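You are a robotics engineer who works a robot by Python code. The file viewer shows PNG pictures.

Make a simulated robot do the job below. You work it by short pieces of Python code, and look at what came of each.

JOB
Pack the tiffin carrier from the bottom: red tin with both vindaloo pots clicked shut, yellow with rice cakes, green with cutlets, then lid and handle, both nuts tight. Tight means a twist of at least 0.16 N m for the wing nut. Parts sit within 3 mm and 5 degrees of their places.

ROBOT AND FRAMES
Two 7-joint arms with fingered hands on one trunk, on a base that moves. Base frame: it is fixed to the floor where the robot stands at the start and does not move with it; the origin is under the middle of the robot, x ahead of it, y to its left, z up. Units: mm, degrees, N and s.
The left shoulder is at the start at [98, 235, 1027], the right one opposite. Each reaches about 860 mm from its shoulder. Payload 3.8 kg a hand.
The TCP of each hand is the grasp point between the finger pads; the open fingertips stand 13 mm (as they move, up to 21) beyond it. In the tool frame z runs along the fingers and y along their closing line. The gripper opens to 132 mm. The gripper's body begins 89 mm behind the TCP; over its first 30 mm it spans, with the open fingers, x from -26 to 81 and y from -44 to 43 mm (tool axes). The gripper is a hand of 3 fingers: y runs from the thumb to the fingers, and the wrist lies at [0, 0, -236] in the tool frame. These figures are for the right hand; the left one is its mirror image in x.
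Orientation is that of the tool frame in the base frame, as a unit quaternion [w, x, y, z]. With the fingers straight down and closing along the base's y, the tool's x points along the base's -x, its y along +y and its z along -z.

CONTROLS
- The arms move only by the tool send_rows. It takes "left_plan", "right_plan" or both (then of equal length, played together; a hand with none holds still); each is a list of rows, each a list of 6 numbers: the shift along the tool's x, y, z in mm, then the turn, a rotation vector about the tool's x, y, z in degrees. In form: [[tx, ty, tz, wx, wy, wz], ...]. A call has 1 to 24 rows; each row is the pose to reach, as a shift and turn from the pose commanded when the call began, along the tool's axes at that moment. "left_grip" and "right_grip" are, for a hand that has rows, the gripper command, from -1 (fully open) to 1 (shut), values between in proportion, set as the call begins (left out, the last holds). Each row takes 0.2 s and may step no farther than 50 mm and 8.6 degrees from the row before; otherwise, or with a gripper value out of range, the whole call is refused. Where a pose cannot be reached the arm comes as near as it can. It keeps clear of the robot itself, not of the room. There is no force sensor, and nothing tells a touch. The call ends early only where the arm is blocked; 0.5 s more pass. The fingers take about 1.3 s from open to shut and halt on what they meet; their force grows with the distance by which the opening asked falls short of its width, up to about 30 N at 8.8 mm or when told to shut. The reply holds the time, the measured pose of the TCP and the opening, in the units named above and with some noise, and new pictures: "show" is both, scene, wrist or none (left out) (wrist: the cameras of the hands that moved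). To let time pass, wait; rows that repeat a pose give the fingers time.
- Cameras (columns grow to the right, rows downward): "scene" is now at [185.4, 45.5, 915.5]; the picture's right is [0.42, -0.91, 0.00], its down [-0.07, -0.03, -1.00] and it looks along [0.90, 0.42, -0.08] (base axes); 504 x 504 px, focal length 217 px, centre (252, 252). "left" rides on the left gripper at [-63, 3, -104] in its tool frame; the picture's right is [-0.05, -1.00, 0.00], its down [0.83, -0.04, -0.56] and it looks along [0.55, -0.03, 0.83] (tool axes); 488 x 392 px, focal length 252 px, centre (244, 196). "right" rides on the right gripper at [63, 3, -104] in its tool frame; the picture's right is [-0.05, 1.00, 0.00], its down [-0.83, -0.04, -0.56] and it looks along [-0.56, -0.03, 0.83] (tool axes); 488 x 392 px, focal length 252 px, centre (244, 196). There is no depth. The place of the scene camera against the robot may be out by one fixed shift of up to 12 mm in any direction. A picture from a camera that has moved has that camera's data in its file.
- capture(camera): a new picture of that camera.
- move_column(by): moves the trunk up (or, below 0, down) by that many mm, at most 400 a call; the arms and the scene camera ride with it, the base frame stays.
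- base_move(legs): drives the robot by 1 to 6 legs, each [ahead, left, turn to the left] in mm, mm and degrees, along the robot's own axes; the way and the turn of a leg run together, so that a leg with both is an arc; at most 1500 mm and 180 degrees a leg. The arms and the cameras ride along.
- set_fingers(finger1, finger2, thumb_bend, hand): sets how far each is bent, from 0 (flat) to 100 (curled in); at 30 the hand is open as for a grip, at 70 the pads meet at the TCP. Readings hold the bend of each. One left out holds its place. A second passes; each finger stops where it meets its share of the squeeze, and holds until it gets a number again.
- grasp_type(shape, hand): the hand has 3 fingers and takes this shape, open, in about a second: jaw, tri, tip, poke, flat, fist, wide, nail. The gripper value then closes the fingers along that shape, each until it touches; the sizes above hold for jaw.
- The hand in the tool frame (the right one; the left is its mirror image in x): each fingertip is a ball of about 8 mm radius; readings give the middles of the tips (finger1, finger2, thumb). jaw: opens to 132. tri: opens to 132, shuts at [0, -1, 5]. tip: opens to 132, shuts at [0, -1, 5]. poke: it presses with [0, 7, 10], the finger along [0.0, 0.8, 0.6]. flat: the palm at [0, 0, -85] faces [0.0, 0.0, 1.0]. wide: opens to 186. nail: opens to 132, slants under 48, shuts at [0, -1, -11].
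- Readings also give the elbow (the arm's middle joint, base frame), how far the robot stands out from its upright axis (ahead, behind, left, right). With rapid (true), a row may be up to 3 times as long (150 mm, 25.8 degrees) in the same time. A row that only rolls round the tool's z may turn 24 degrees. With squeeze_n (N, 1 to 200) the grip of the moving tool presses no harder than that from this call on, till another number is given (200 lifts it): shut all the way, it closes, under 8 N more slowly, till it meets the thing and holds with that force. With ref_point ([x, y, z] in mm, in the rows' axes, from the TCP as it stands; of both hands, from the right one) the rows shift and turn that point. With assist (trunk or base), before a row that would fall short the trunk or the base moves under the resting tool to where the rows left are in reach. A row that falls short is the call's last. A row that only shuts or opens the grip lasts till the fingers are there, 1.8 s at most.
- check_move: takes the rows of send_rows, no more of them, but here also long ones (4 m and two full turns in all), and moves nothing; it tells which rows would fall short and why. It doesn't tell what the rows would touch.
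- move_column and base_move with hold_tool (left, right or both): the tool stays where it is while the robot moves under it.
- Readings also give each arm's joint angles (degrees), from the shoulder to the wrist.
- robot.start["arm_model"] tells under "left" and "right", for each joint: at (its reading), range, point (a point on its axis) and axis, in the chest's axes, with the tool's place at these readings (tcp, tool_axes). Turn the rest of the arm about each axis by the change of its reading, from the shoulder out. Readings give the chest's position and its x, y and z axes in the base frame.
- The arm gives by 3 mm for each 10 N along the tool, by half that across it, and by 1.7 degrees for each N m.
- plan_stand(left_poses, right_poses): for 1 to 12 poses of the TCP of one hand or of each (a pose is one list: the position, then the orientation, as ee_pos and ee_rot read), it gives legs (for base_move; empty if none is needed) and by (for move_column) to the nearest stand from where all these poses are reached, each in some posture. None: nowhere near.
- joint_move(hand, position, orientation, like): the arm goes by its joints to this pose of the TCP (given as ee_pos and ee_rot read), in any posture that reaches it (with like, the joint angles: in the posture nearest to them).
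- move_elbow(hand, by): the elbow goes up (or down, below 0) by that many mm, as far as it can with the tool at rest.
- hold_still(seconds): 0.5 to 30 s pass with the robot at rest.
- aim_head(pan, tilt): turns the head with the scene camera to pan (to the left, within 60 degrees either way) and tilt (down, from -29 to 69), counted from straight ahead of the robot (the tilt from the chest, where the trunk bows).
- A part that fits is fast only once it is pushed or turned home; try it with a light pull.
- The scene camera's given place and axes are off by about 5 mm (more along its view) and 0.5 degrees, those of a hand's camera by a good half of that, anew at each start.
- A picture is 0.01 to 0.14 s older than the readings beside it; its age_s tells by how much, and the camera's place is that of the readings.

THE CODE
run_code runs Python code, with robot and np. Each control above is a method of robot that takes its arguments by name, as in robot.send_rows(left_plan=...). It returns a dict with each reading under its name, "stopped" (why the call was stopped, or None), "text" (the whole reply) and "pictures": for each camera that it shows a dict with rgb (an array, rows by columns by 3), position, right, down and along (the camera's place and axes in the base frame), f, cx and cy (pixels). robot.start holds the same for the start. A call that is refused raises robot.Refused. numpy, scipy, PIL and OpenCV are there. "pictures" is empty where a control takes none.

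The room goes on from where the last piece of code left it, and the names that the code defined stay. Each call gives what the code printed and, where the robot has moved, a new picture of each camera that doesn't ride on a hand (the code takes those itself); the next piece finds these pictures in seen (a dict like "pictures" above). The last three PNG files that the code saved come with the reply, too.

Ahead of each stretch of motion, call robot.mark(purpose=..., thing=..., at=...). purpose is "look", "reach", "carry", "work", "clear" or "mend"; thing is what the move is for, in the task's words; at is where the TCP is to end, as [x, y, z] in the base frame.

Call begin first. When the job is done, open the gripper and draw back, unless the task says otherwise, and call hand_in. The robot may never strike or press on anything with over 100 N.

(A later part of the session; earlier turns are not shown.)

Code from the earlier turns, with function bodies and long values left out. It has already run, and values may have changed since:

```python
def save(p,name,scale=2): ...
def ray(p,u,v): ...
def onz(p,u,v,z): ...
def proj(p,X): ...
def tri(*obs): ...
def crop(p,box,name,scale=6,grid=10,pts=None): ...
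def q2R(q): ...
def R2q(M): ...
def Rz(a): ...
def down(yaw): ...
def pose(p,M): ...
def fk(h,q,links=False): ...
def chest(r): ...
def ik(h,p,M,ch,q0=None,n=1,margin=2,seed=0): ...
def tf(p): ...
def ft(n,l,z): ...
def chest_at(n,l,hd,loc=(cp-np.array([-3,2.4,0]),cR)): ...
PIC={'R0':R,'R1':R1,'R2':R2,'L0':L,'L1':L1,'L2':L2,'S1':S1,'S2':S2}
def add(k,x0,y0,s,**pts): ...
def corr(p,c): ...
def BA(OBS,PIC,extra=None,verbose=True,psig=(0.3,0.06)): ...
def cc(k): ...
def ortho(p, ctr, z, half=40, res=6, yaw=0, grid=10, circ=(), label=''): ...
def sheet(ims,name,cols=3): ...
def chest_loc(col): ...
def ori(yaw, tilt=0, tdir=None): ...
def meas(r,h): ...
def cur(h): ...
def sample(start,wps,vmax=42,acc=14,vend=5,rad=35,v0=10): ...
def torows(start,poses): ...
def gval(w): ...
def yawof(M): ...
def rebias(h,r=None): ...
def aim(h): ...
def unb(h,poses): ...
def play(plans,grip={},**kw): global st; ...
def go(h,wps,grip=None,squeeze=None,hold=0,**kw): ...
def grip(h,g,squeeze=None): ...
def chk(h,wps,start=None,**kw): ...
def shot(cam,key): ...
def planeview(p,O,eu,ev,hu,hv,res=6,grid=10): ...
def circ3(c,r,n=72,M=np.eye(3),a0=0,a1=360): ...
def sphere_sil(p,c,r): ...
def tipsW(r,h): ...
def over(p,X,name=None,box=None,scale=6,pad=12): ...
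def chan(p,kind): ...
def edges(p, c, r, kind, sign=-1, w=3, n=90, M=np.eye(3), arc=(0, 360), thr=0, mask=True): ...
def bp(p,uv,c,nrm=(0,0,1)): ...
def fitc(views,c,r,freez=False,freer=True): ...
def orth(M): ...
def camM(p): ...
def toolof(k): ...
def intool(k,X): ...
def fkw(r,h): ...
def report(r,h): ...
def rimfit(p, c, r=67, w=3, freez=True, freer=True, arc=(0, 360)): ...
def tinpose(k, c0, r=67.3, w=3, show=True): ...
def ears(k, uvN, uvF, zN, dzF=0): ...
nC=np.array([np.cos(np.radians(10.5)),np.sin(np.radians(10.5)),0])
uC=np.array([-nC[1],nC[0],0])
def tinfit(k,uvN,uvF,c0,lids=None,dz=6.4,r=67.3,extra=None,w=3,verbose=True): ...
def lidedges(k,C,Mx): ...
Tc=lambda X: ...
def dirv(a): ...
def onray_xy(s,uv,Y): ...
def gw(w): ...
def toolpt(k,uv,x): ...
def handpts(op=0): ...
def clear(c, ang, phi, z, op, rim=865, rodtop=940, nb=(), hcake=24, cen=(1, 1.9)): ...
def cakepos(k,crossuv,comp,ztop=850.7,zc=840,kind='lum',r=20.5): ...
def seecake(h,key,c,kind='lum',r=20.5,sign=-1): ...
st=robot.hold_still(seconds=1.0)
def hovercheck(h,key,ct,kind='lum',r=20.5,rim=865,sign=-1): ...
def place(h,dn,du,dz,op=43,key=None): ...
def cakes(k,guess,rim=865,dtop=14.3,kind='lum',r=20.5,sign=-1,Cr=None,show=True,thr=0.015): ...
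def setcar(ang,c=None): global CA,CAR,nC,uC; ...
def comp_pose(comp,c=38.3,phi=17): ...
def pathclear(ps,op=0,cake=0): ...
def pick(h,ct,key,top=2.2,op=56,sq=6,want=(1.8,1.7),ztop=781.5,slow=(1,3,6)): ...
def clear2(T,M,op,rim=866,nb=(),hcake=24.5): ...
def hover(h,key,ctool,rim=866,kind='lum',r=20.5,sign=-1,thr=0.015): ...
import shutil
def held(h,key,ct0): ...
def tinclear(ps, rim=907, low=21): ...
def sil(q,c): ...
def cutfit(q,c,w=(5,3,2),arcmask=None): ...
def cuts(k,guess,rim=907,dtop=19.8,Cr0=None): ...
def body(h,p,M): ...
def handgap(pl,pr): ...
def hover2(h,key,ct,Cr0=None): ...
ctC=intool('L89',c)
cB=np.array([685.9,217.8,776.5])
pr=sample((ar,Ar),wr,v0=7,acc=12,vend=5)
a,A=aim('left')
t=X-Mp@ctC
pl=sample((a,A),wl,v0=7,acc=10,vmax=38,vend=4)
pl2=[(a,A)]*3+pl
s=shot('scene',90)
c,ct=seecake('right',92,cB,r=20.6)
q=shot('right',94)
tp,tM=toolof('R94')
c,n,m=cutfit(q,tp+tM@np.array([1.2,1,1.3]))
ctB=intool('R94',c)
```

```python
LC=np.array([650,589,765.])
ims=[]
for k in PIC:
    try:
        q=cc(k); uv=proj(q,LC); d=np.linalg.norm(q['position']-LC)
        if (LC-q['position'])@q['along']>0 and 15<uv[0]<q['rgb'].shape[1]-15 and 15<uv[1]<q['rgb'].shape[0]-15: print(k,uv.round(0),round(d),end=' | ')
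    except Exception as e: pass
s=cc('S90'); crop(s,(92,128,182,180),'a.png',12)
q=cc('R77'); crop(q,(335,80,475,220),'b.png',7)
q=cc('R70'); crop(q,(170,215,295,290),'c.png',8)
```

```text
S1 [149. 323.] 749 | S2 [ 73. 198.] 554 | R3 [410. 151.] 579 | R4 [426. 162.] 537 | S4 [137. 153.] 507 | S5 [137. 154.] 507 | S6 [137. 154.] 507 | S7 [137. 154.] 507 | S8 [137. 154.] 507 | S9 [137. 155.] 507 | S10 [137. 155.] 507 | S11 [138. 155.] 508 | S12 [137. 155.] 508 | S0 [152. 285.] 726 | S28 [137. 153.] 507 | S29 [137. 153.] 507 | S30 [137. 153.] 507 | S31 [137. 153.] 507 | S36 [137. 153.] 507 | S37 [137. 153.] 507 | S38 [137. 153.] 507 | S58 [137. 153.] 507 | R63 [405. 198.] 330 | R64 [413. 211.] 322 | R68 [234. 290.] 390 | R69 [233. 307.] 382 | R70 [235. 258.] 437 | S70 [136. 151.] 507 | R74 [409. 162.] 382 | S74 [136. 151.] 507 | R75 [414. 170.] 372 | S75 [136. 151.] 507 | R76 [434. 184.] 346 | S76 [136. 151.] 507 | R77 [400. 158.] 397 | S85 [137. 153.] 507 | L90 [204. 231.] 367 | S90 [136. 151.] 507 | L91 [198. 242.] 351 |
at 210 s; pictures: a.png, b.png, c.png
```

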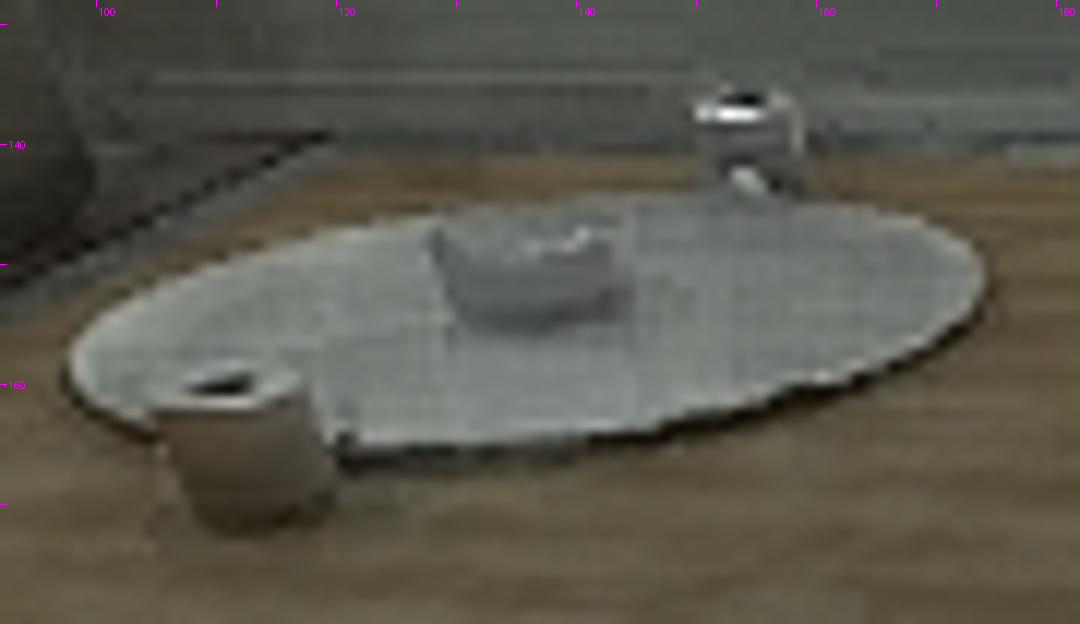

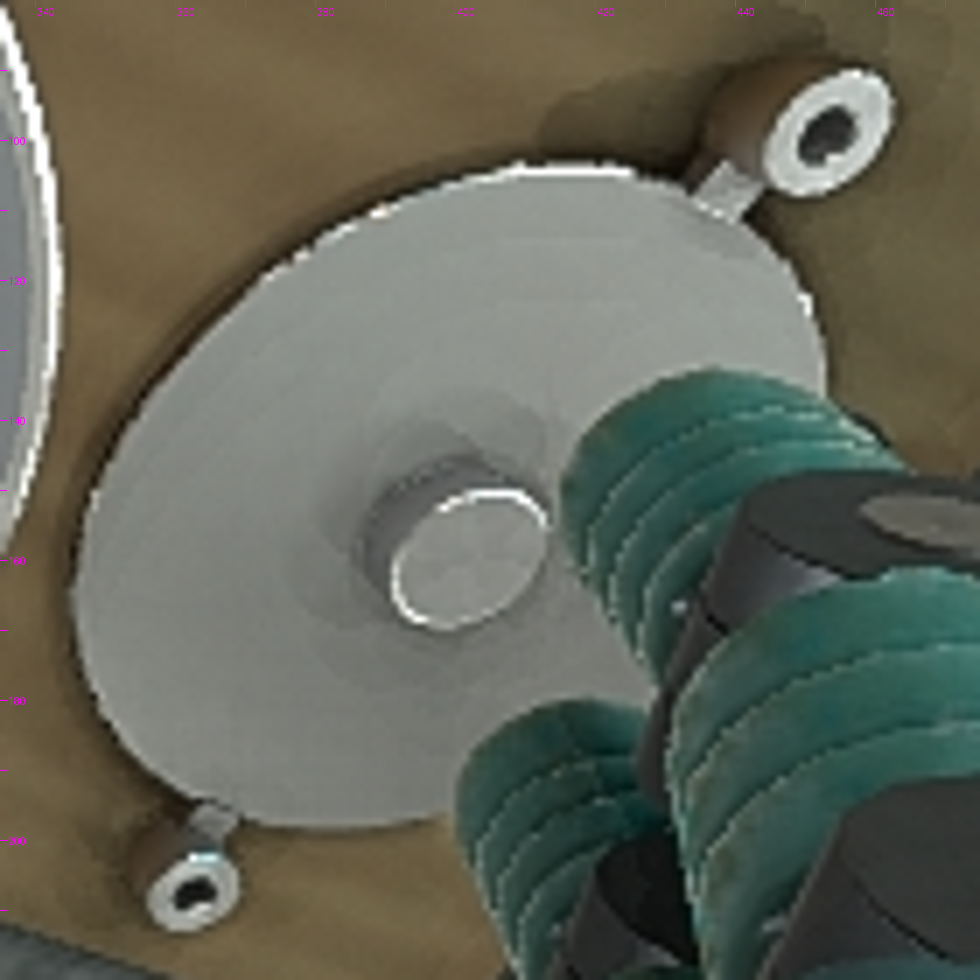

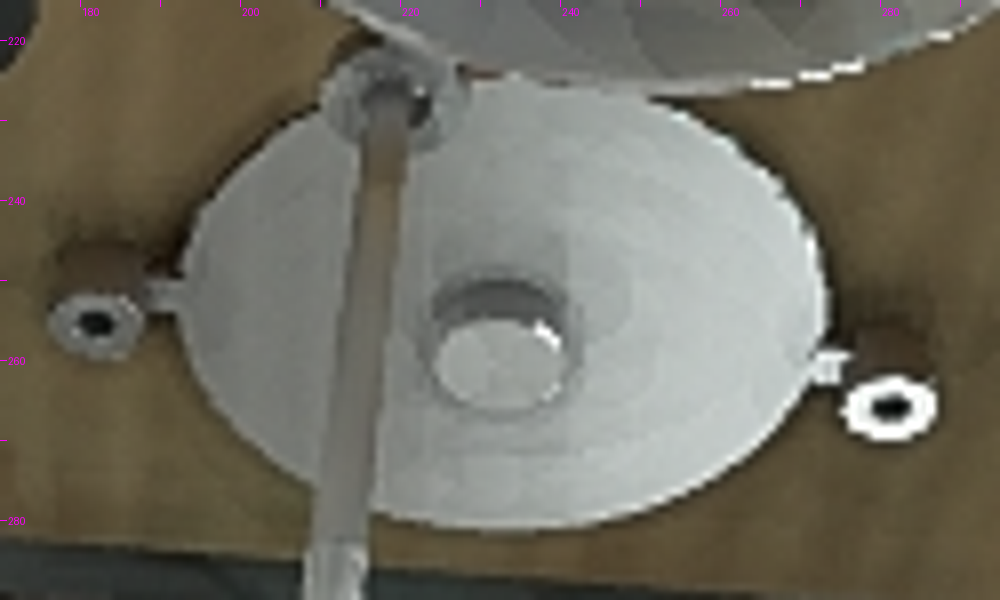

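```python
a,A=aim('left'); Ml=down(-26.7); tL=np.array([650.,589,812])
wl=[(a+1.5*A[:,1]+[0,0,34],A,14),(np.array([668.,450,968]),down(-50),30),(np.r_[tL[:2]+[0,-15],880],down(-30),35),(tL,Ml)]
pl=sample((a,A),wl,v0=6,acc=12,vend=5)
ar,Ar=aim('right'); X,yaw=comp_pose(315,c=38.8); Mp=down(yaw); t=X-Mp@ctB; t[2]=928
wr=[(ar+[0,0,45],Ar,25),(np.array([705.,235,975]),down(70),45),(t+[0,0,50],Mp,22),(t,Mp)]
pr=sample((ar,Ar),wr,v0=7,acc=12,vend=4)
print(len(pl),len(pr),handgap(pl,pr)); print(pathclear([(a,A)]+pl,3),tinclear(pl,low=18),pathclear(pr,0,2),tinclear(pr))
chk('left',wl); chk('right',wr)
```

```text
12 24 [63, 64, 74, 100, 135, 171, 207, 229, 238, 243, 248, 251, 248, 237, 220, 204, 187, 172, 158, 146, 137, 132, 129, 128]
1.7 9.6 11.8 48.1
12 rows; max err 0.0 end q [ 105.   54.  -70.   68.  -92.   89. -104.] min [ 105.   34.  -70.   60.  -92.   89. -119.] max [ 122.   54.  -66.   72.  -86.  103. -104.]
every row is in reach
left fingertips at the last pose, as now bent (base frame): [[674.0, 610.0, 806.0], [652.0, 619.0, 807.0], [637.0, 562.0, 809.0]]
23 rows; max err 0.0 end q [ 124.   30.  -71.   46.   92.  -99. -145.] min [ 105.   29.  -77.   42.   89. -103. -146.] max [128.  60. -67. 103. 101. -83.  12.]
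every row is in reach
right fingertips at the last pose, as now bent (base frame): [[751.0, 334.0, 923.0], [738.0, 354.0, 923.0], [791.0, 374.0, 923.0]]
at 210 s; pictures: scene
```

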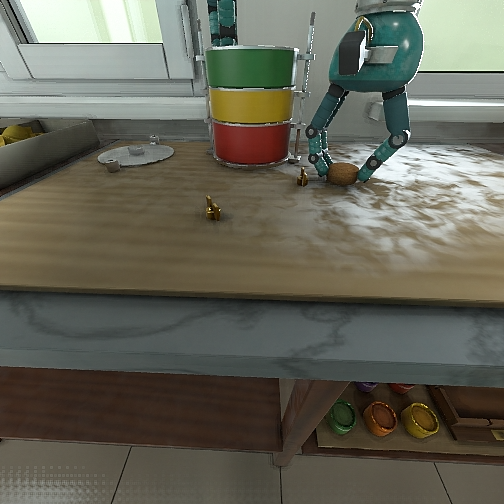

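```python
wl=[(a+1.5*A[:,1]+[0,0,62],A,22),(np.array([660.,500,972]),down(-45),40),(np.r_[tL[:2]+[0,-5],875],down(-29),35),(tL,Ml)]
pl=sample((a,A),wl,v0=6,acc=10,vmax=34,vend=4)
pc=pathclear([(a,A)]+pl,3); print(len(pl),pc,tinclear(pl,low=18),handgap(pl,pr),[pathclear(pl[i:i+2],3) for i in range(8)])
assert pc>8 and min(handgap(pl,pr))>50
robot.mark(purpose='carry',thing='cutlet',at=[float(t[0]),float(t[1]),909.])
play({'left':pl,'right':pr})
hv=hover2('right',95,ctB); save(PIC['R95'],'b.png',2)
p=shot('left',95); save(p,'c.png',2)
```

```text
15 8.8 31.5 [63, 64, 64, 76, 102, 129, 156, 180, 204, 227, 236, 242, 244, 236, 220, 204, 187, 172, 158, 146, 137, 132, 129, 128] [9.0, 8.8, 15.4, 19.4, 20.1, 38.5, 60.5, 82.6]
left t 214.8 p [650.2 589.5 811.4] yaw -26.7 dev [ 0.2  0.5 -0.6] fkdev [ 0.4 -0.   0.3] [-0.1 -0.1 -0. ] w 42.9 bend [57.0, 57.0, 57.0] tips [[-11.8, 30.0, 5.9], [11.8, 29.6, 5.0], [0.2, -30.0, 3.9]] q [104, 54, -69, 68, -92, 90, -104] chest [203.8, 143.3, 1062.3]
right t 214.8 p [768.9 357.7 925.2] yaw 122.5 dev [ 2.  -1.9 -2.8] fkdev [ 0.9 -0.4 -0.5] [-0.4 -0.2 -0.3] w 37.8 bend [59.0, 59.0, 59.0] tips [[12.0, 28.0, 6.2], [-12.3, 26.8, 4.7], [-0.4, -27.1, 4.1]] q [123, 30, -70, 45, 90, -100, -145] chest [203.8, 143.3, 1062.3]
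circle [737.02 383.66 907.74] r 67.30 n [122] mad 0.16
circle [737.07 383.7  907.73] r 67.30 n [125] mad 0.16
circle [737.06 383.7  907.72] r 67.30 n [119] mad 0.12
tool [-0.1   0.26  1.3 ] 33 0.3991626112261737 vs tin n 28.1 u -27.2 tcp above rim 19.5
at 215 s; pictures: scene, a.png, b.png, c.png
```

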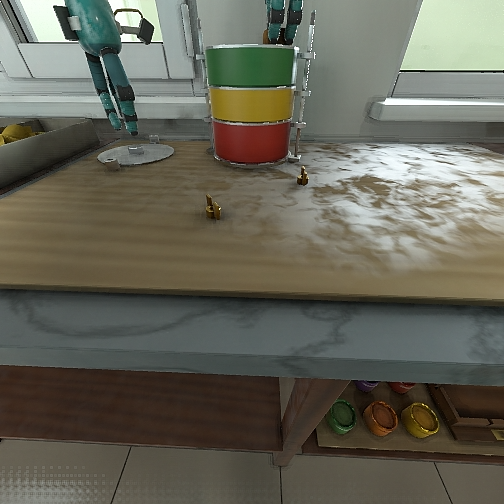

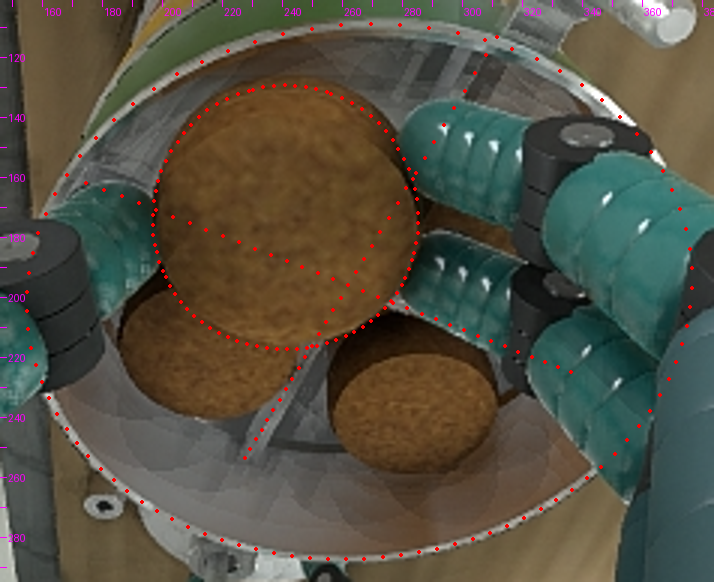

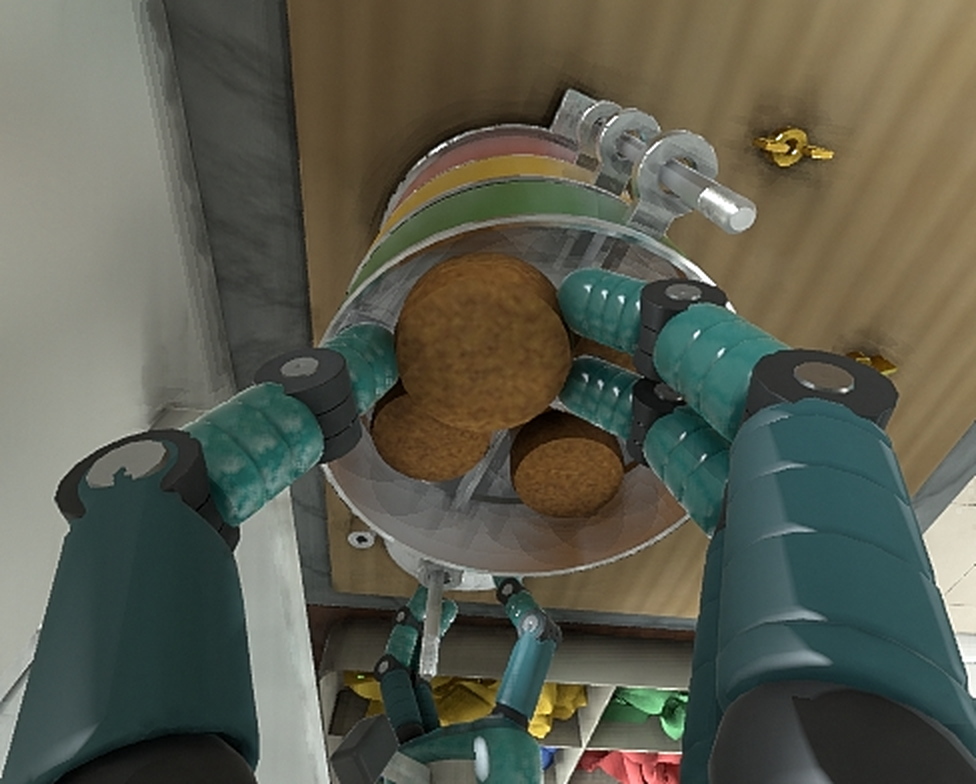

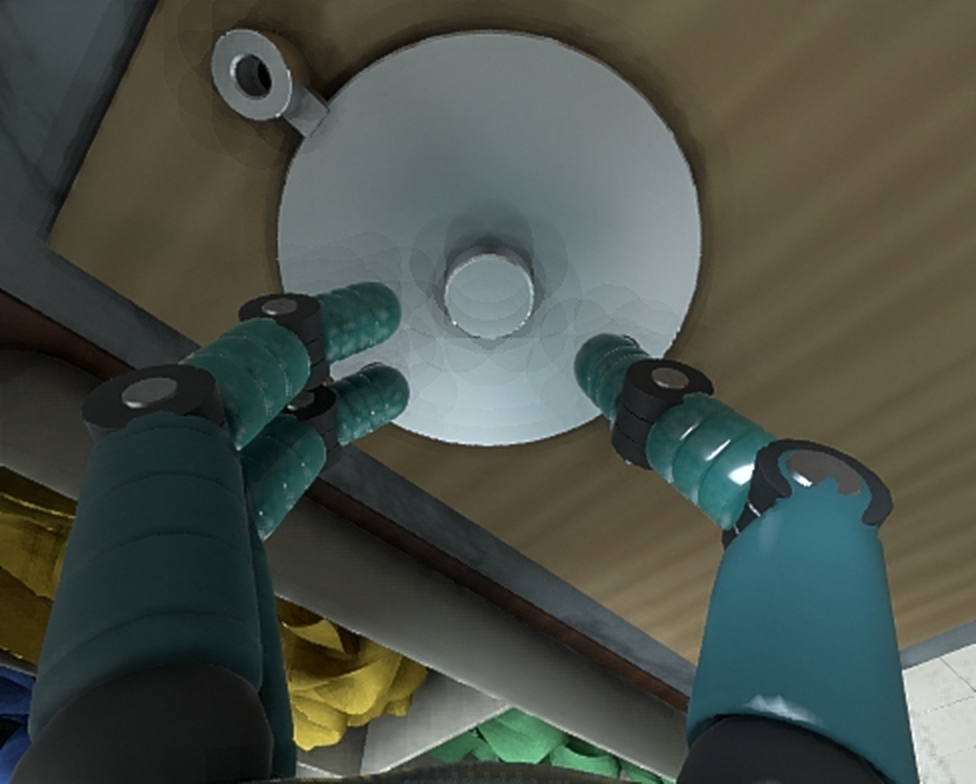

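```python
p=place('right',-0.7,0.4,18.0,op=42.5,key=96)
_=cuts('R96',[(28,-28),(25.7,26.4),(-29.6,25.1)],Cr0=[737,383.7,907.7])
```

```text
right t 216.2 p [765.9 359.2 907.7] yaw 122.5 dev [-0.3 -0.7 -2.3] fkdev [ 0.4 -2.1 -2.1] [-0.3  0.3 -0.3] w 37.8 bend [59.0, 59.0, 59.0] tips [[12.0, 28.0, 6.2], [-12.3, 26.8, 4.7], [-0.4, -27.1, 4.1]] q [121, 30, -71, 46, 91, -98, -144] chest [203.5, 142.1, 1064.0]
right t 217.3 p [767.1 358.6 909.1] yaw 122.5 dev [ 0.9 -1.3 -0.9] fkdev [ 1.  -1.8 -1.6] [-0.3  0.3 -0.3] w 40.6 bend [57.0, 58.0, 58.0] tips [[11.9, 29.0, 5.1], [-12.3, 27.9, 5.0], [0.1, -28.8, 4.1]] q [122, 30, -71, 46, 91, -98, -144] chest [203.6, 142.2, 1064.0]
circle [738.41 386.32 905.94] r 67.30 n [108] mad 0.18
circle [738.37 386.34 905.93] r 67.30 n [117] mad 0.16
circle [738.35 386.36 905.9 ] r 67.30 n [114] mad 0.17
[(np.float64(24.2), np.float64(-28.6), 51, np.float64(0.19)), (np.float64(24.2), np.float64(29.0), 50, np.float64(0.2)), (np.float64(-32.5), np.float64(25.2), 49, np.float64(0.19))]
at 217 s; pictures: scene, a.png
```

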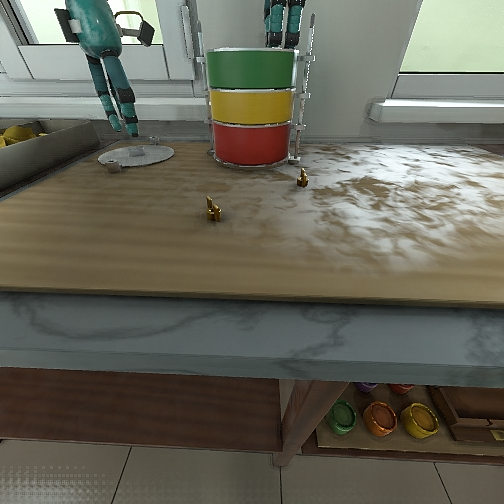

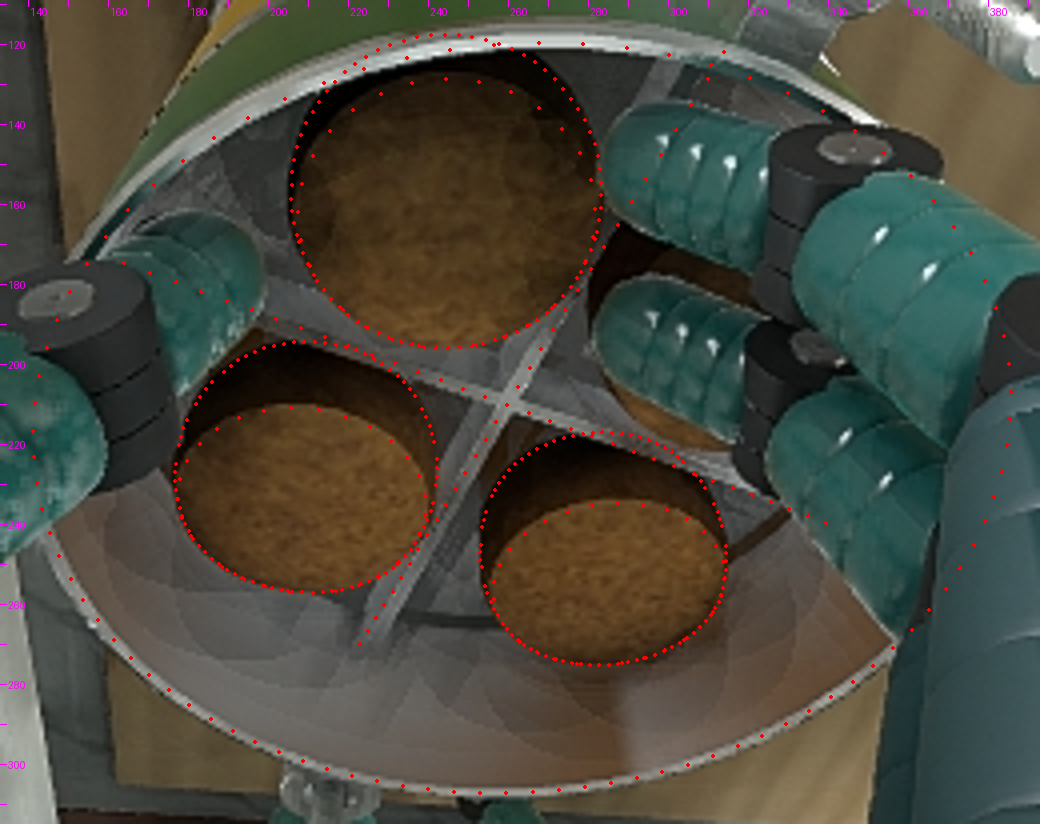

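```python
a,A=aim('right'); t=a+1.5*A[:,1]
robot.mark(purpose='clear',thing='cutlet',at=[float(t[0]),float(t[1]),975.])
go('right',[(t+[0,0,20],A,10),(np.r_[t[:2],975.],A)],v0=5,acc=8,vend=10)
p=shot('right',97); save(p,'b.png',2)
_=cuts('R97',[(25,-28.6),(25,28),(-31,25.1),(-25,-29)],Cr0=[739,384,907.5])
s=shot('scene',97); crop(s,(190,0,330,175),'c.png',6)
```

```text
right t 218.9 p [765.  357.1 974.3] yaw 122.5 dev [ 0.  -2.  -0.7] fkdev [ 0.6 -2.3 -0.3] [-0.3  0.4 -0.3] w 43.0 bend [57.0, 57.0, 57.0] tips [[11.9, 29.0, 5.1], [-12.1, 28.8, 5.0], [-0.2, -30.0, 4.1]] q [128, 28, -69, 40, 92, -104, -147] chest [203.6, 142.2, 1064.0]
circle [739.18 386.08 906.52] r 67.30 n [139] mad 0.37
circle [739.19 386.21 906.43] r 67.30 n [135] mad 0.31
circle [739.22 386.31 906.29] r 67.30 n [133] mad 0.32
[(np.float64(24.6), np.float64(-27.7), 60, np.float64(0.21)), (np.float64(24.3), np.float64(28.6), 40, np.float64(0.3)), (np.float64(-31.0), np.float64(24.6), 37, np.float64(0.2)), (np.float64(-24.3), np.float64(-29.1), 34, np.float64(0.21))]
at 219 s; pictures: scene, b.png, a.png, c.png
```

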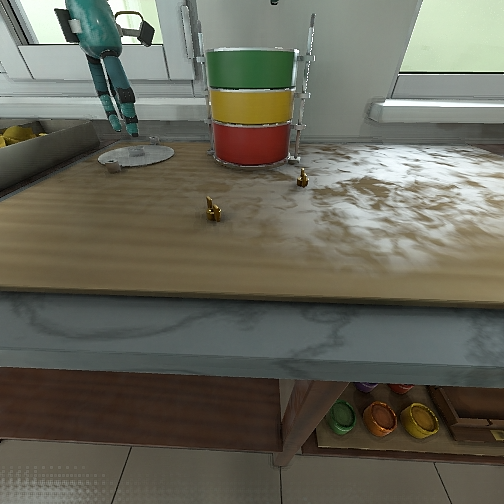

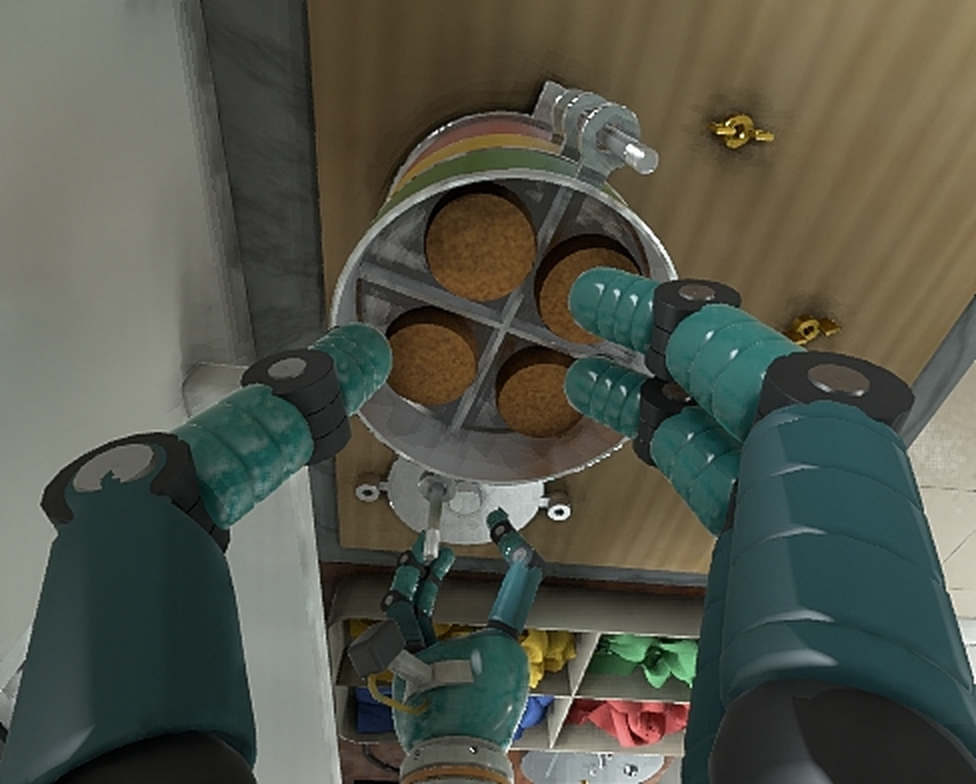

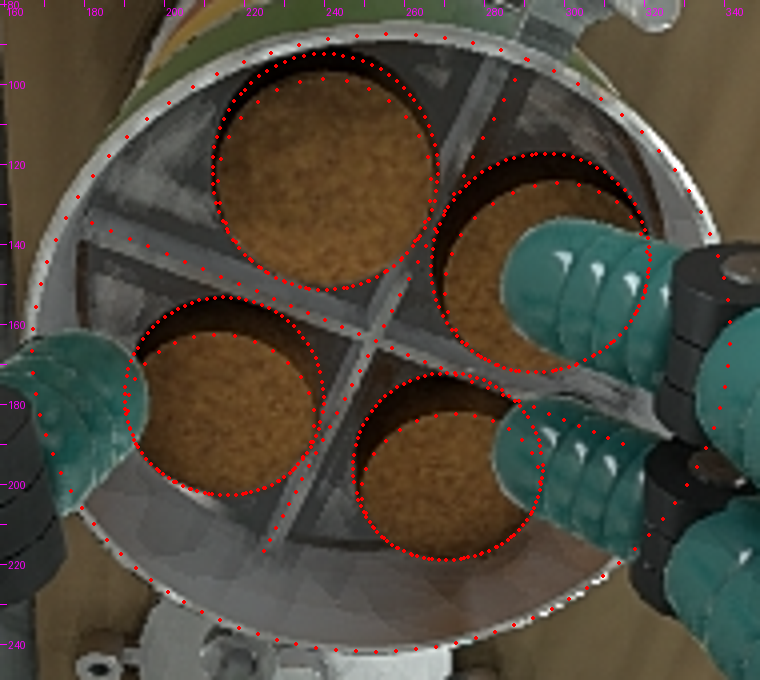

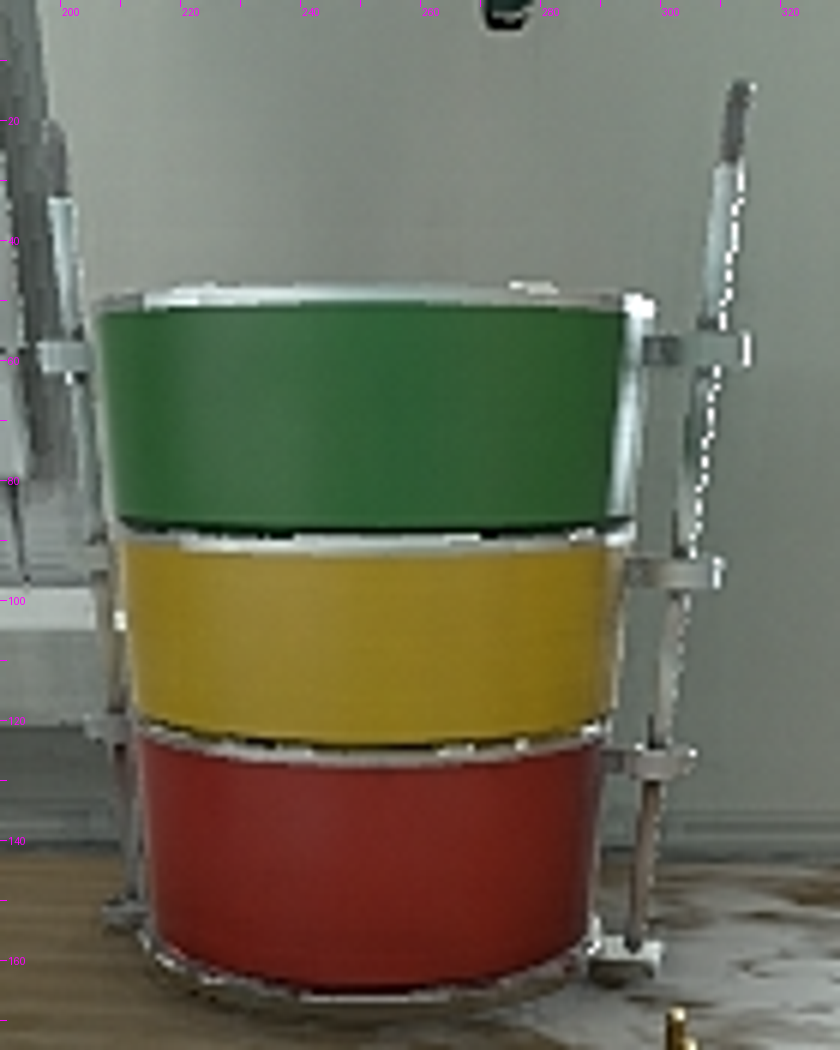

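```python
for k in ('R96','R97'):
    q=cc(k); Cr=np.array([738.8,386.3,906.2])
    for w in (4,2): Cr,_=fitc([(q,rimfit(q,Cr,w=w))],Cr,67.3,freer=False,freez=True)
    for n_,u_ in ((24.6,-28),(24.3,28.6)):
        c=Cr+n_*nC+u_*uC-[0,0,19.8]
        yawq=yawof(toolof(k)[1])
        e1=edges(q,c,20.6,'lum',sign=-1,w=2.5,thr=0.02,arc=(yawq+180-70,yawq+180+70))
        e2=edges(q,c,20.6,'rb',sign=-1,w=2.5,thr=0.01,arc=(yawq-80,yawq+80))
        C,_=fitc([(q,np.vstack([e1,e2]))],c,20.6,freer=False,freez=True); d=C-Cr; print(k,'n %.1f u %.1f z %.1f'%(d@nC,d@uC,d[2]))
q=cc('R96'); im=np.asarray(q['rgb']).astype(float); q2=dict(q); q2['rgb']=np.clip(255*(im/160)**0.7,0,255).astype(np.uint8)
crop(q2,(190,110,310,215),'a.png',8)
q=cc('R97'); crop(q,(295,55,340,95),'b.png',16); crop(q,(200,230,240,290),'c.png',12)
```

```text
circle [738.38 386.34 905.93] r 67.30 n [107] mad 0.14
circle [738.36 386.35 905.91] r 67.30 n [114] mad 0.17
circle [765.91 358.24 888.88] r 20.60 n [180] mad 0.08
R96 n 25.1 u -30.3 z -17.0
circle [760.96 414.64 888.59] r 20.60 n [180] mad 0.09
R96 n 24.9 u 26.3 z -17.3
circle [739.15 385.93 906.74] r 67.30 n [141] mad 0.33
circle [739.21 386.28 906.34] r 67.30 n [134] mad 0.28
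circle [767.19 358.41 891.94] r 20.60 n [180] mad 0.13
R97 n 25.6 u -30.1 z -14.4
circle [761.75 415.06 888.97] r 20.60 n [163] mad 0.19
R97 n 24.9 u 26.8 z -17.4
at 219 s; pictures: a.png, b.png, c.png
```

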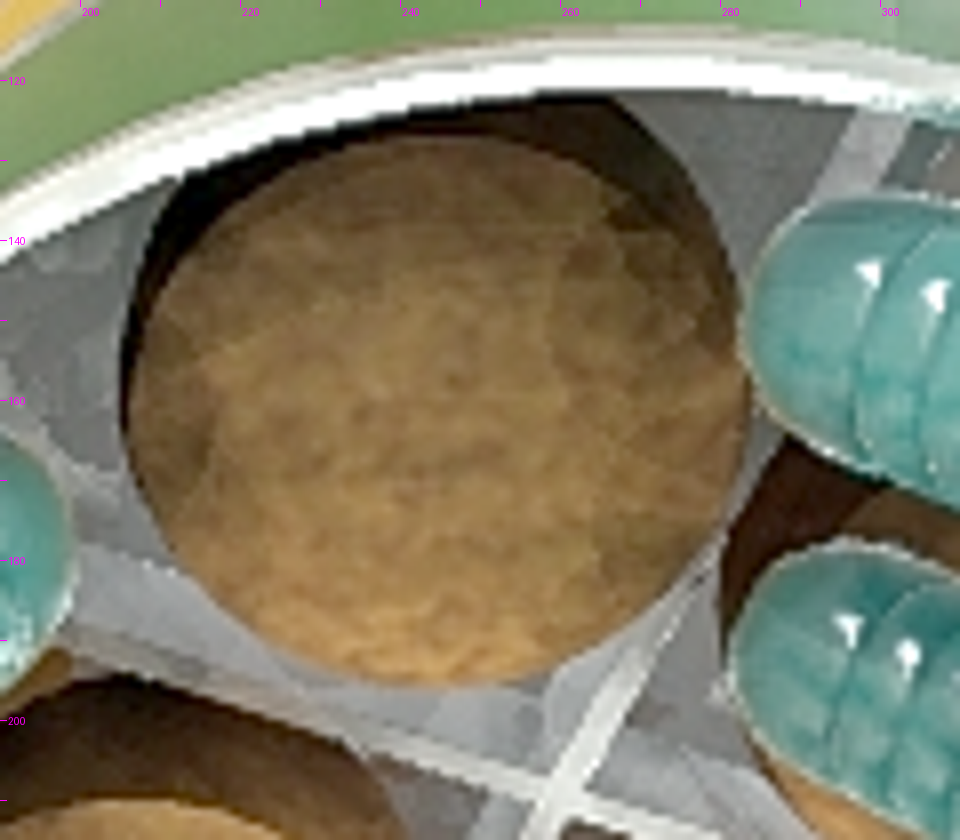

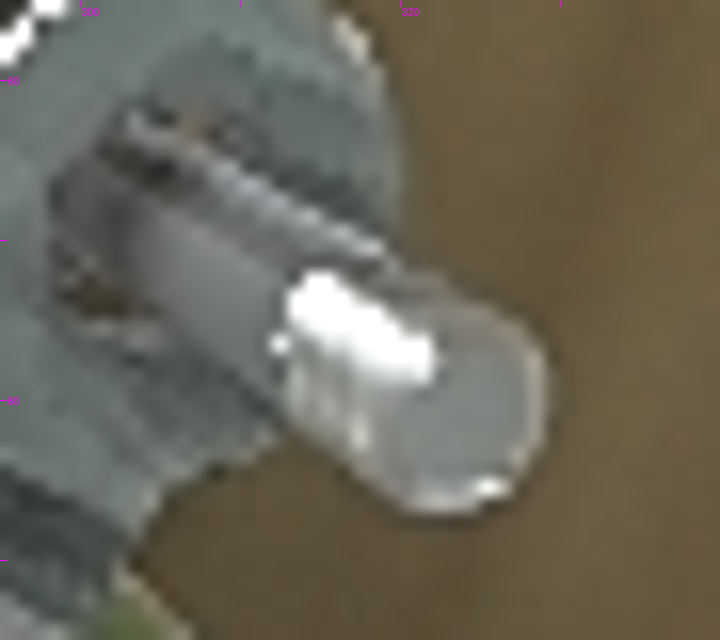

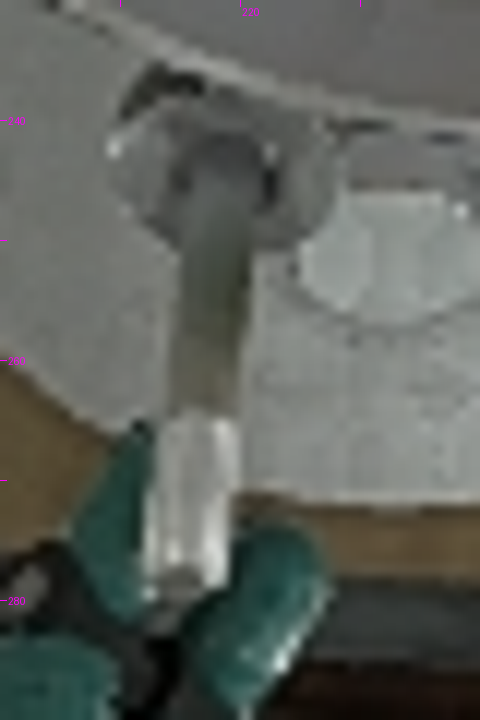

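```python
q=cc('R97')
r1=onz(q,324,80.5,939); r2t=onz(q,215,279.3,939); r2=onz(q,216.7,266,925.3)
print(r1,r2,r2t,np.linalg.norm((r1-r2t)[:2]),np.degrees(np.arctan2(*(r2t-r1)[[1,0]])),np.degrees(np.arctan2(*(r2-r1)[[1,0]])),(r1+r2t)/2)
HC=np.array([780,-108.5,780.])
for k in PIC:
    try:
        q=cc(k); uv=proj(q,HC); d=np.linalg.norm(q['position']-HC)
        if (HC-q['position'])@q['along']>0 and 15<uv[0]<q['rgb'].shape[1]-15 and 15<uv[1]<q['rgb'].shape[0]-15: print(k,uv.round(0),round(d),end=' | ')
    except Exception as e: pass
q=cc('L95'); crop(q,(95,5,175,80),'a.png',10); crop(q,(210,110,280,180),'b.png',12)
```

```text
[748.50766689 303.53507498 939.        ] [728.84872499 470.31422168 925.3       ] [728.72631108 471.1978317  939.        ] 168.82565571482138 96.72882157168094 96.72266740720099 [738.61698898 387.36645334 939.        ]
R0 [243. 256.] 483 | R1 [243. 222.] 555 | R2 [ 79. 103.] 518 | S1 [427. 349.] 642 | S2 [474. 213.] 506 | R13 [100. 159.] 207 | R14 [ 79. 175.] 188 | R17 [425. 227.] 268 | R18 [443. 252.] 253 | R19 [445. 254.] 252 | R20 [437. 244.] 258 | R21 [310. 285.] 276 | R22 [311. 304.] 265 | R23 [163. 229.] 269 | S0 [429. 297.] 622 | R24 [164. 229.] 269 | R25 [130. 273.] 228 | R26 [129. 273.] 228 | R27 [139. 250.] 243 | R28 [ 28. 293.] 612 | R29 [ 24. 284.] 614 | R30 [ 19. 291.] 607 | R33 [245. 315.] 298 | L36 [417. 312.] 618 | L37 [422. 319.] 606 | L38 [450. 365.] 580 | R39 [245. 315.] 299 | R40 [243. 362.] 280 | R41 [243. 362.] 280 | R42 [243. 339.] 291 | R43 [243. 339.] 291 | R44 [369. 356.] 568 | R45 [375. 371.] 564 | R46 [374. 370.] 564 | R47 [ 38. 200.] 220 | R49 [ 27. 210.] 215 | R50 [ 27. 211.] 215 | R51 [114. 369.] 619 | R54 [116. 370.] 567 | R55 [119. 369.] 567 | R56 [118. 370.] 566 | R57 [122. 368.] 564 | R58 [ 92. 358.] 591 | R59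 [ 90. 375.] 583 | R78 [216. 366.] 347 | R80 [215. 366.] 347 | L83 [344. 351.] 633 | L84 [345. 361.] 624 | R85 [389. 322.] 579 | R86 [394. 334.] 572 |
at 219 s; pictures: a.png, b.png
```

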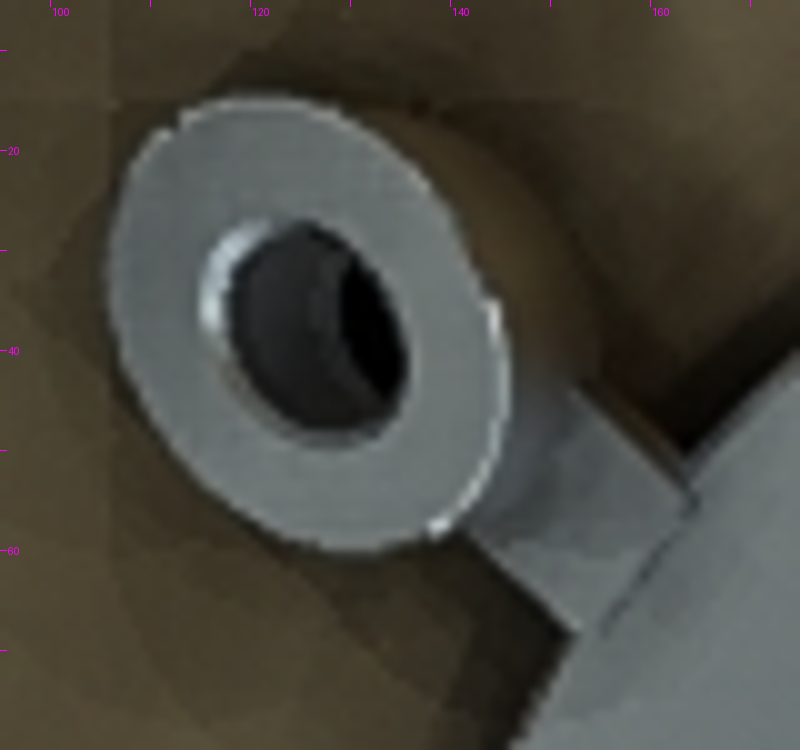

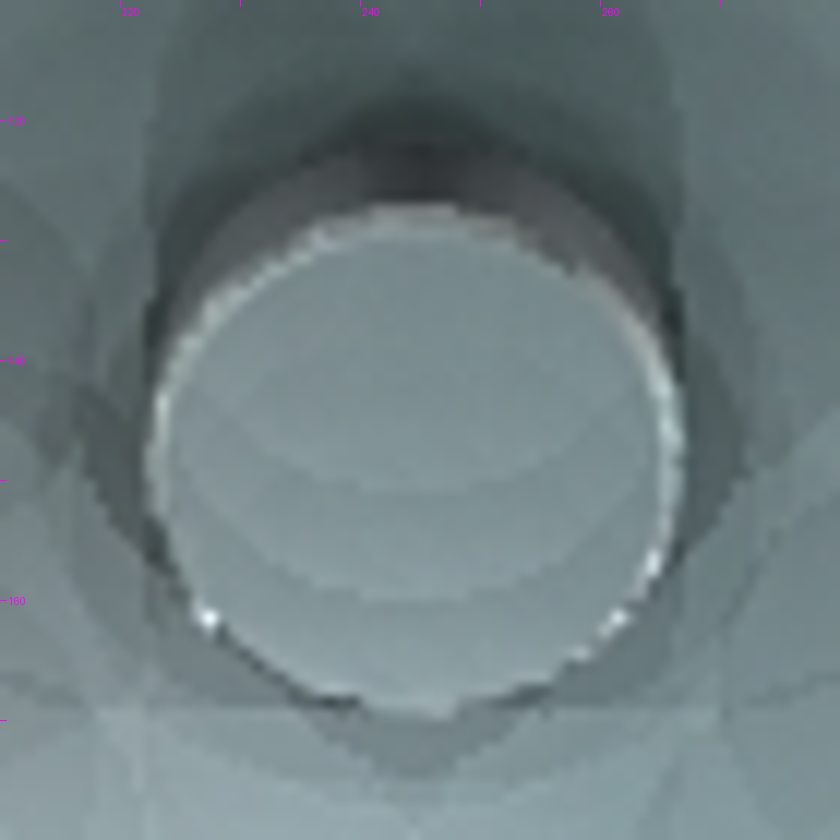

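```python
setcar(6.8,(737.5,385.5))
q=cc('L95'); tp,tM=toolof('L95'); print(tp)
c=np.array([650,589,760.5])
for w in (5,2): c,r_=fitc([(q,edges(q,c,68,'blue',sign=-1,w=w,thr=0.01))],c,68)
cl=c.copy(); rl=r_
for z in (766,768,770,772,774):
    pts=np.array([(244.5,126.8),(222.2,148),(267,146),(245,169.5),(227,161.8),(262,162.3)])
    C,r_=fitc([(q,pts)],np.array([650,589,z]),14); print(z,(C-cl)[:2].round(2))
for z in (758,760.5,763): print('base',z,np.linalg.norm((onz(q,244.5,121.3,z)-cl)[:2]))
for z in (770,772.5,775): e=onz(q,125.3,38,z); print(z,e.round(1),np.linalg.norm((e-cl)[:2]),np.degrees(np.arctan2(*(e-cl)[[1,0]])))
q=cc('R13'); crop(q,(0,60,200,260),'a.png',5); q=cc('R23'); crop(q,(60,160,260,300),'b.png',5); s=cc('S2'); crop(s,(420,170,504,250),'c.png',10)
```

```text
[650.45805255 591.16736396 813.09565326]
circle [650.91 590.07 760.5 ] r 68.73 n [74] mad 0.16
circle [650.94 590.09 760.5 ] r 68.74 n [73] mad 0.13
circle [649.12 590.71 766.  ] r 14.64 n [6] mad 0.05
766 [-1.82  0.62]
circle [649.91 590.37 768.  ] r 14.45 n [6] mad 0.05
768 [-1.04  0.28]
circle [650.7  590.03 770.  ] r 14.26 n [6] mad 0.05
770 [-0.25 -0.06]
circle [651.48 589.69 772.  ] r 14.07 n [6] mad 0.05
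772 [ 0.54 -0.41]
circle [652.27 589.35 774.  ] r 13.87 n [6] mad 0.05
774 [ 1.33 -0.75]
base 758 13.755773539908784
base 760.5 14.530385927707048
base 763 15.305003711494491
770 [729.  620.3 770. ] 83.72527680892881 21.181912010470835
772.5 [728.7 619.4 772.5] 83.07391156224163 20.6623850114455
775 [728.3 618.5 775. ] 82.42948416626874 20.134690811598013
at 219 s; pictures: a.png, b.png, c.png
```

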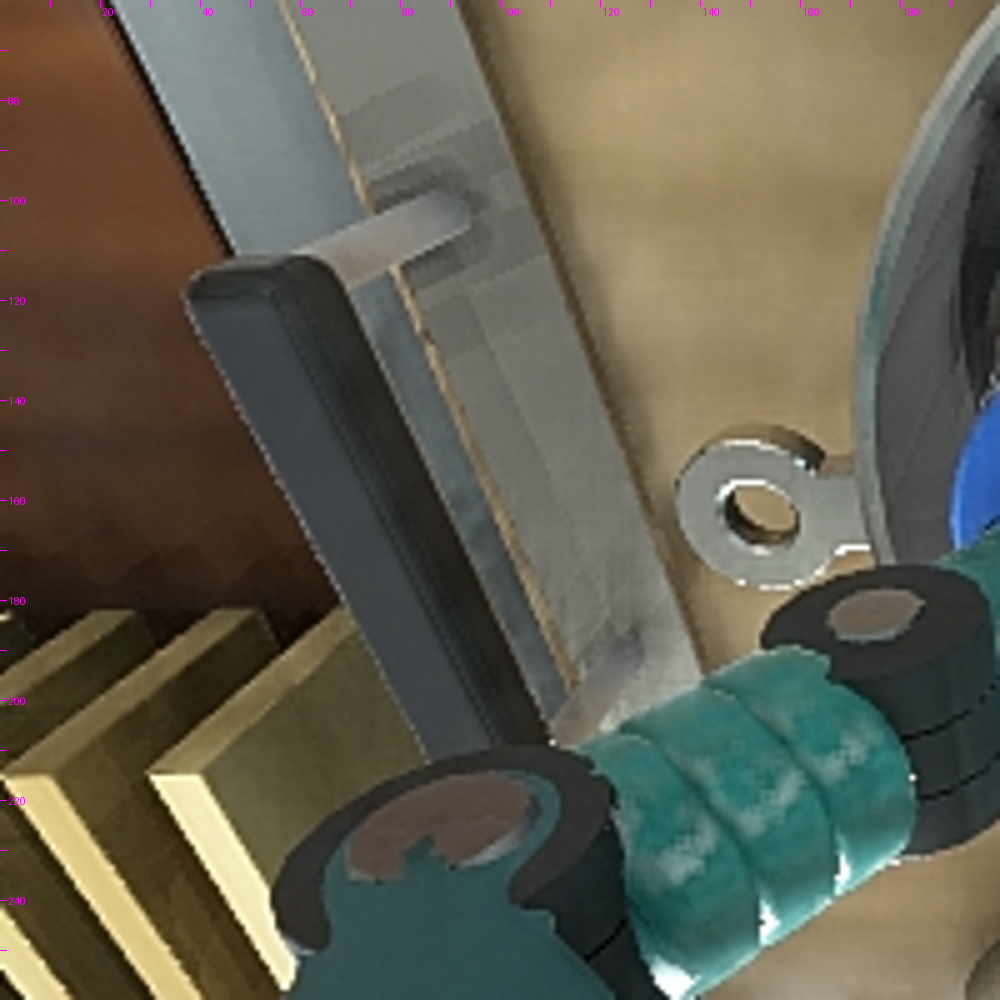

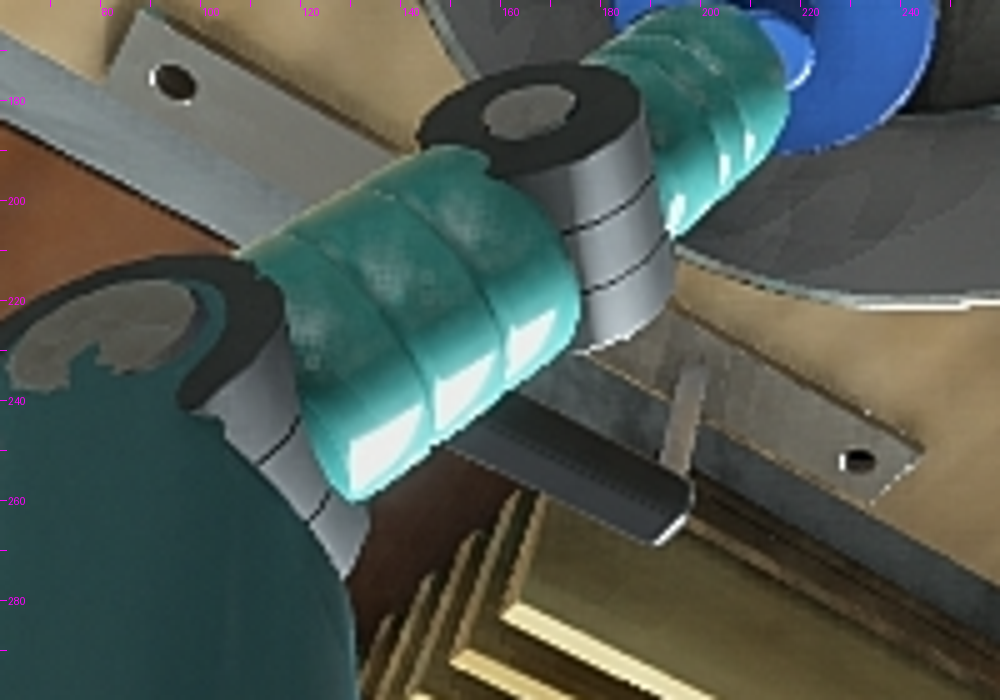

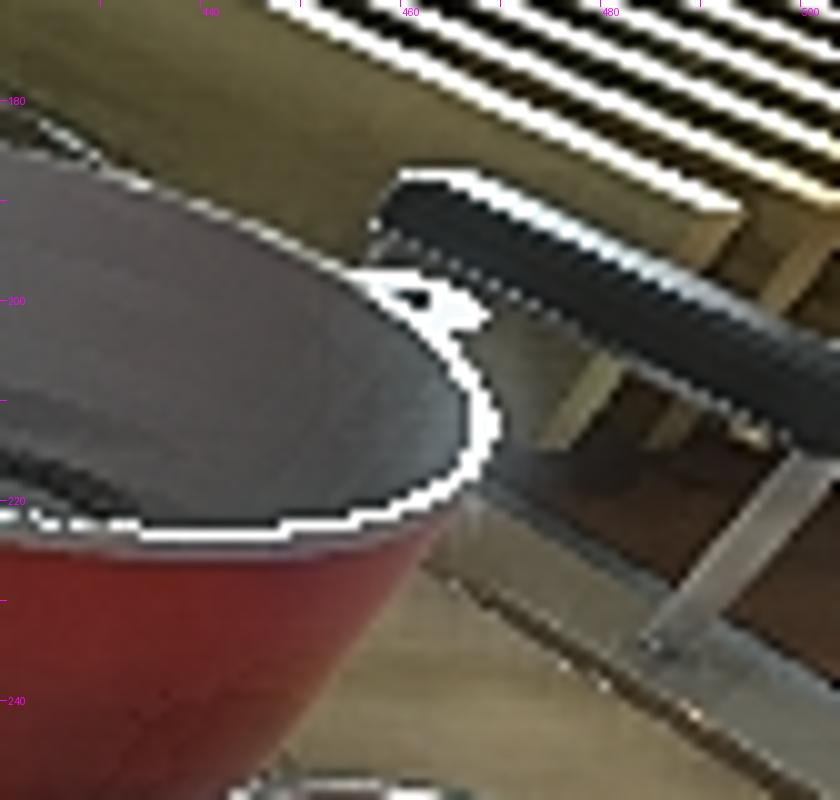

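```python
Mh=down(23.7); tH=np.array([780,-108.5,0])-19*dirv(23.7); tH[2]=850
wps=[(np.array([775.,250,980]),down(105),40),(np.r_[tH[:2]+[0,15],900],down(28),35),(tH,Mh)]
ps=sample(aim('right'),wps,v0=12)
print(len(ps),pathclear([aim('right')]+ps,3)); chk('right',wps)
robot.mark(purpose='reach',thing='handle',at=[float(tH[0]),float(tH[1]),803.])
play({'right':ps},{'right':gw(36)})
p=shot('right',98); save(p,'a.png',2)
q=shot('left',98); tp,tM=toolof('L98'); c=np.array([651,590,760.5])
for w in (4,2): c,r_=fitc([(q,edges(q,c,68.7,'blue',sign=-1,w=w,thr=0.01))],c,68.7)
print(intool('L98',c),tp,st['left_ee_pos'],fkw(st,'left'))
```

```text
18 20.4
18 rows; max err 0.0 end q [ 93. 108. -73. 105. 103. -77. -69.] min [  93.   31.  -73.   44.   92. -105. -144.] max [127. 108. -64. 105. 104. -77. -69.]
every row is in reach
right fingertips at the last pose, as now bent (base frame): [[740.0, -95.0, 846.0], [761.0, -86.0, 846.0], [774.0, -145.0, 847.0]]
right t 223.0 p [ 763.3 -118.9  850. ] yaw 23.9 dev [ 0.7 -2.8  0. ] fkdev [ 0.6 -2.9 -1.3] [-0.2  0.5  0.2] w 35.9 bend [59.0, 59.0, 59.0] tips [[12.6, 26.4, 5.9], [-12.4, 26.5, 4.4], [0.2, -27.2, 3.6]] q [91, 108, -72, 105, 103, -78, -70] chest [204.2, 142.1, 1061.7]
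circle [650.93 590.25 760.5 ] r 68.75 n [73] mad 0.13
circle [650.91 590.25 760.5 ] r 68.75 n [73] mad 0.15
[-0.78267431 -0.67905775 52.69695969] [650.36514549 591.27738553 813.19422616] [650.2, 589.5, 811.5] [650.81538316 587.81654669 811.93717658]
at 223 s; pictures: scene, a.png
```

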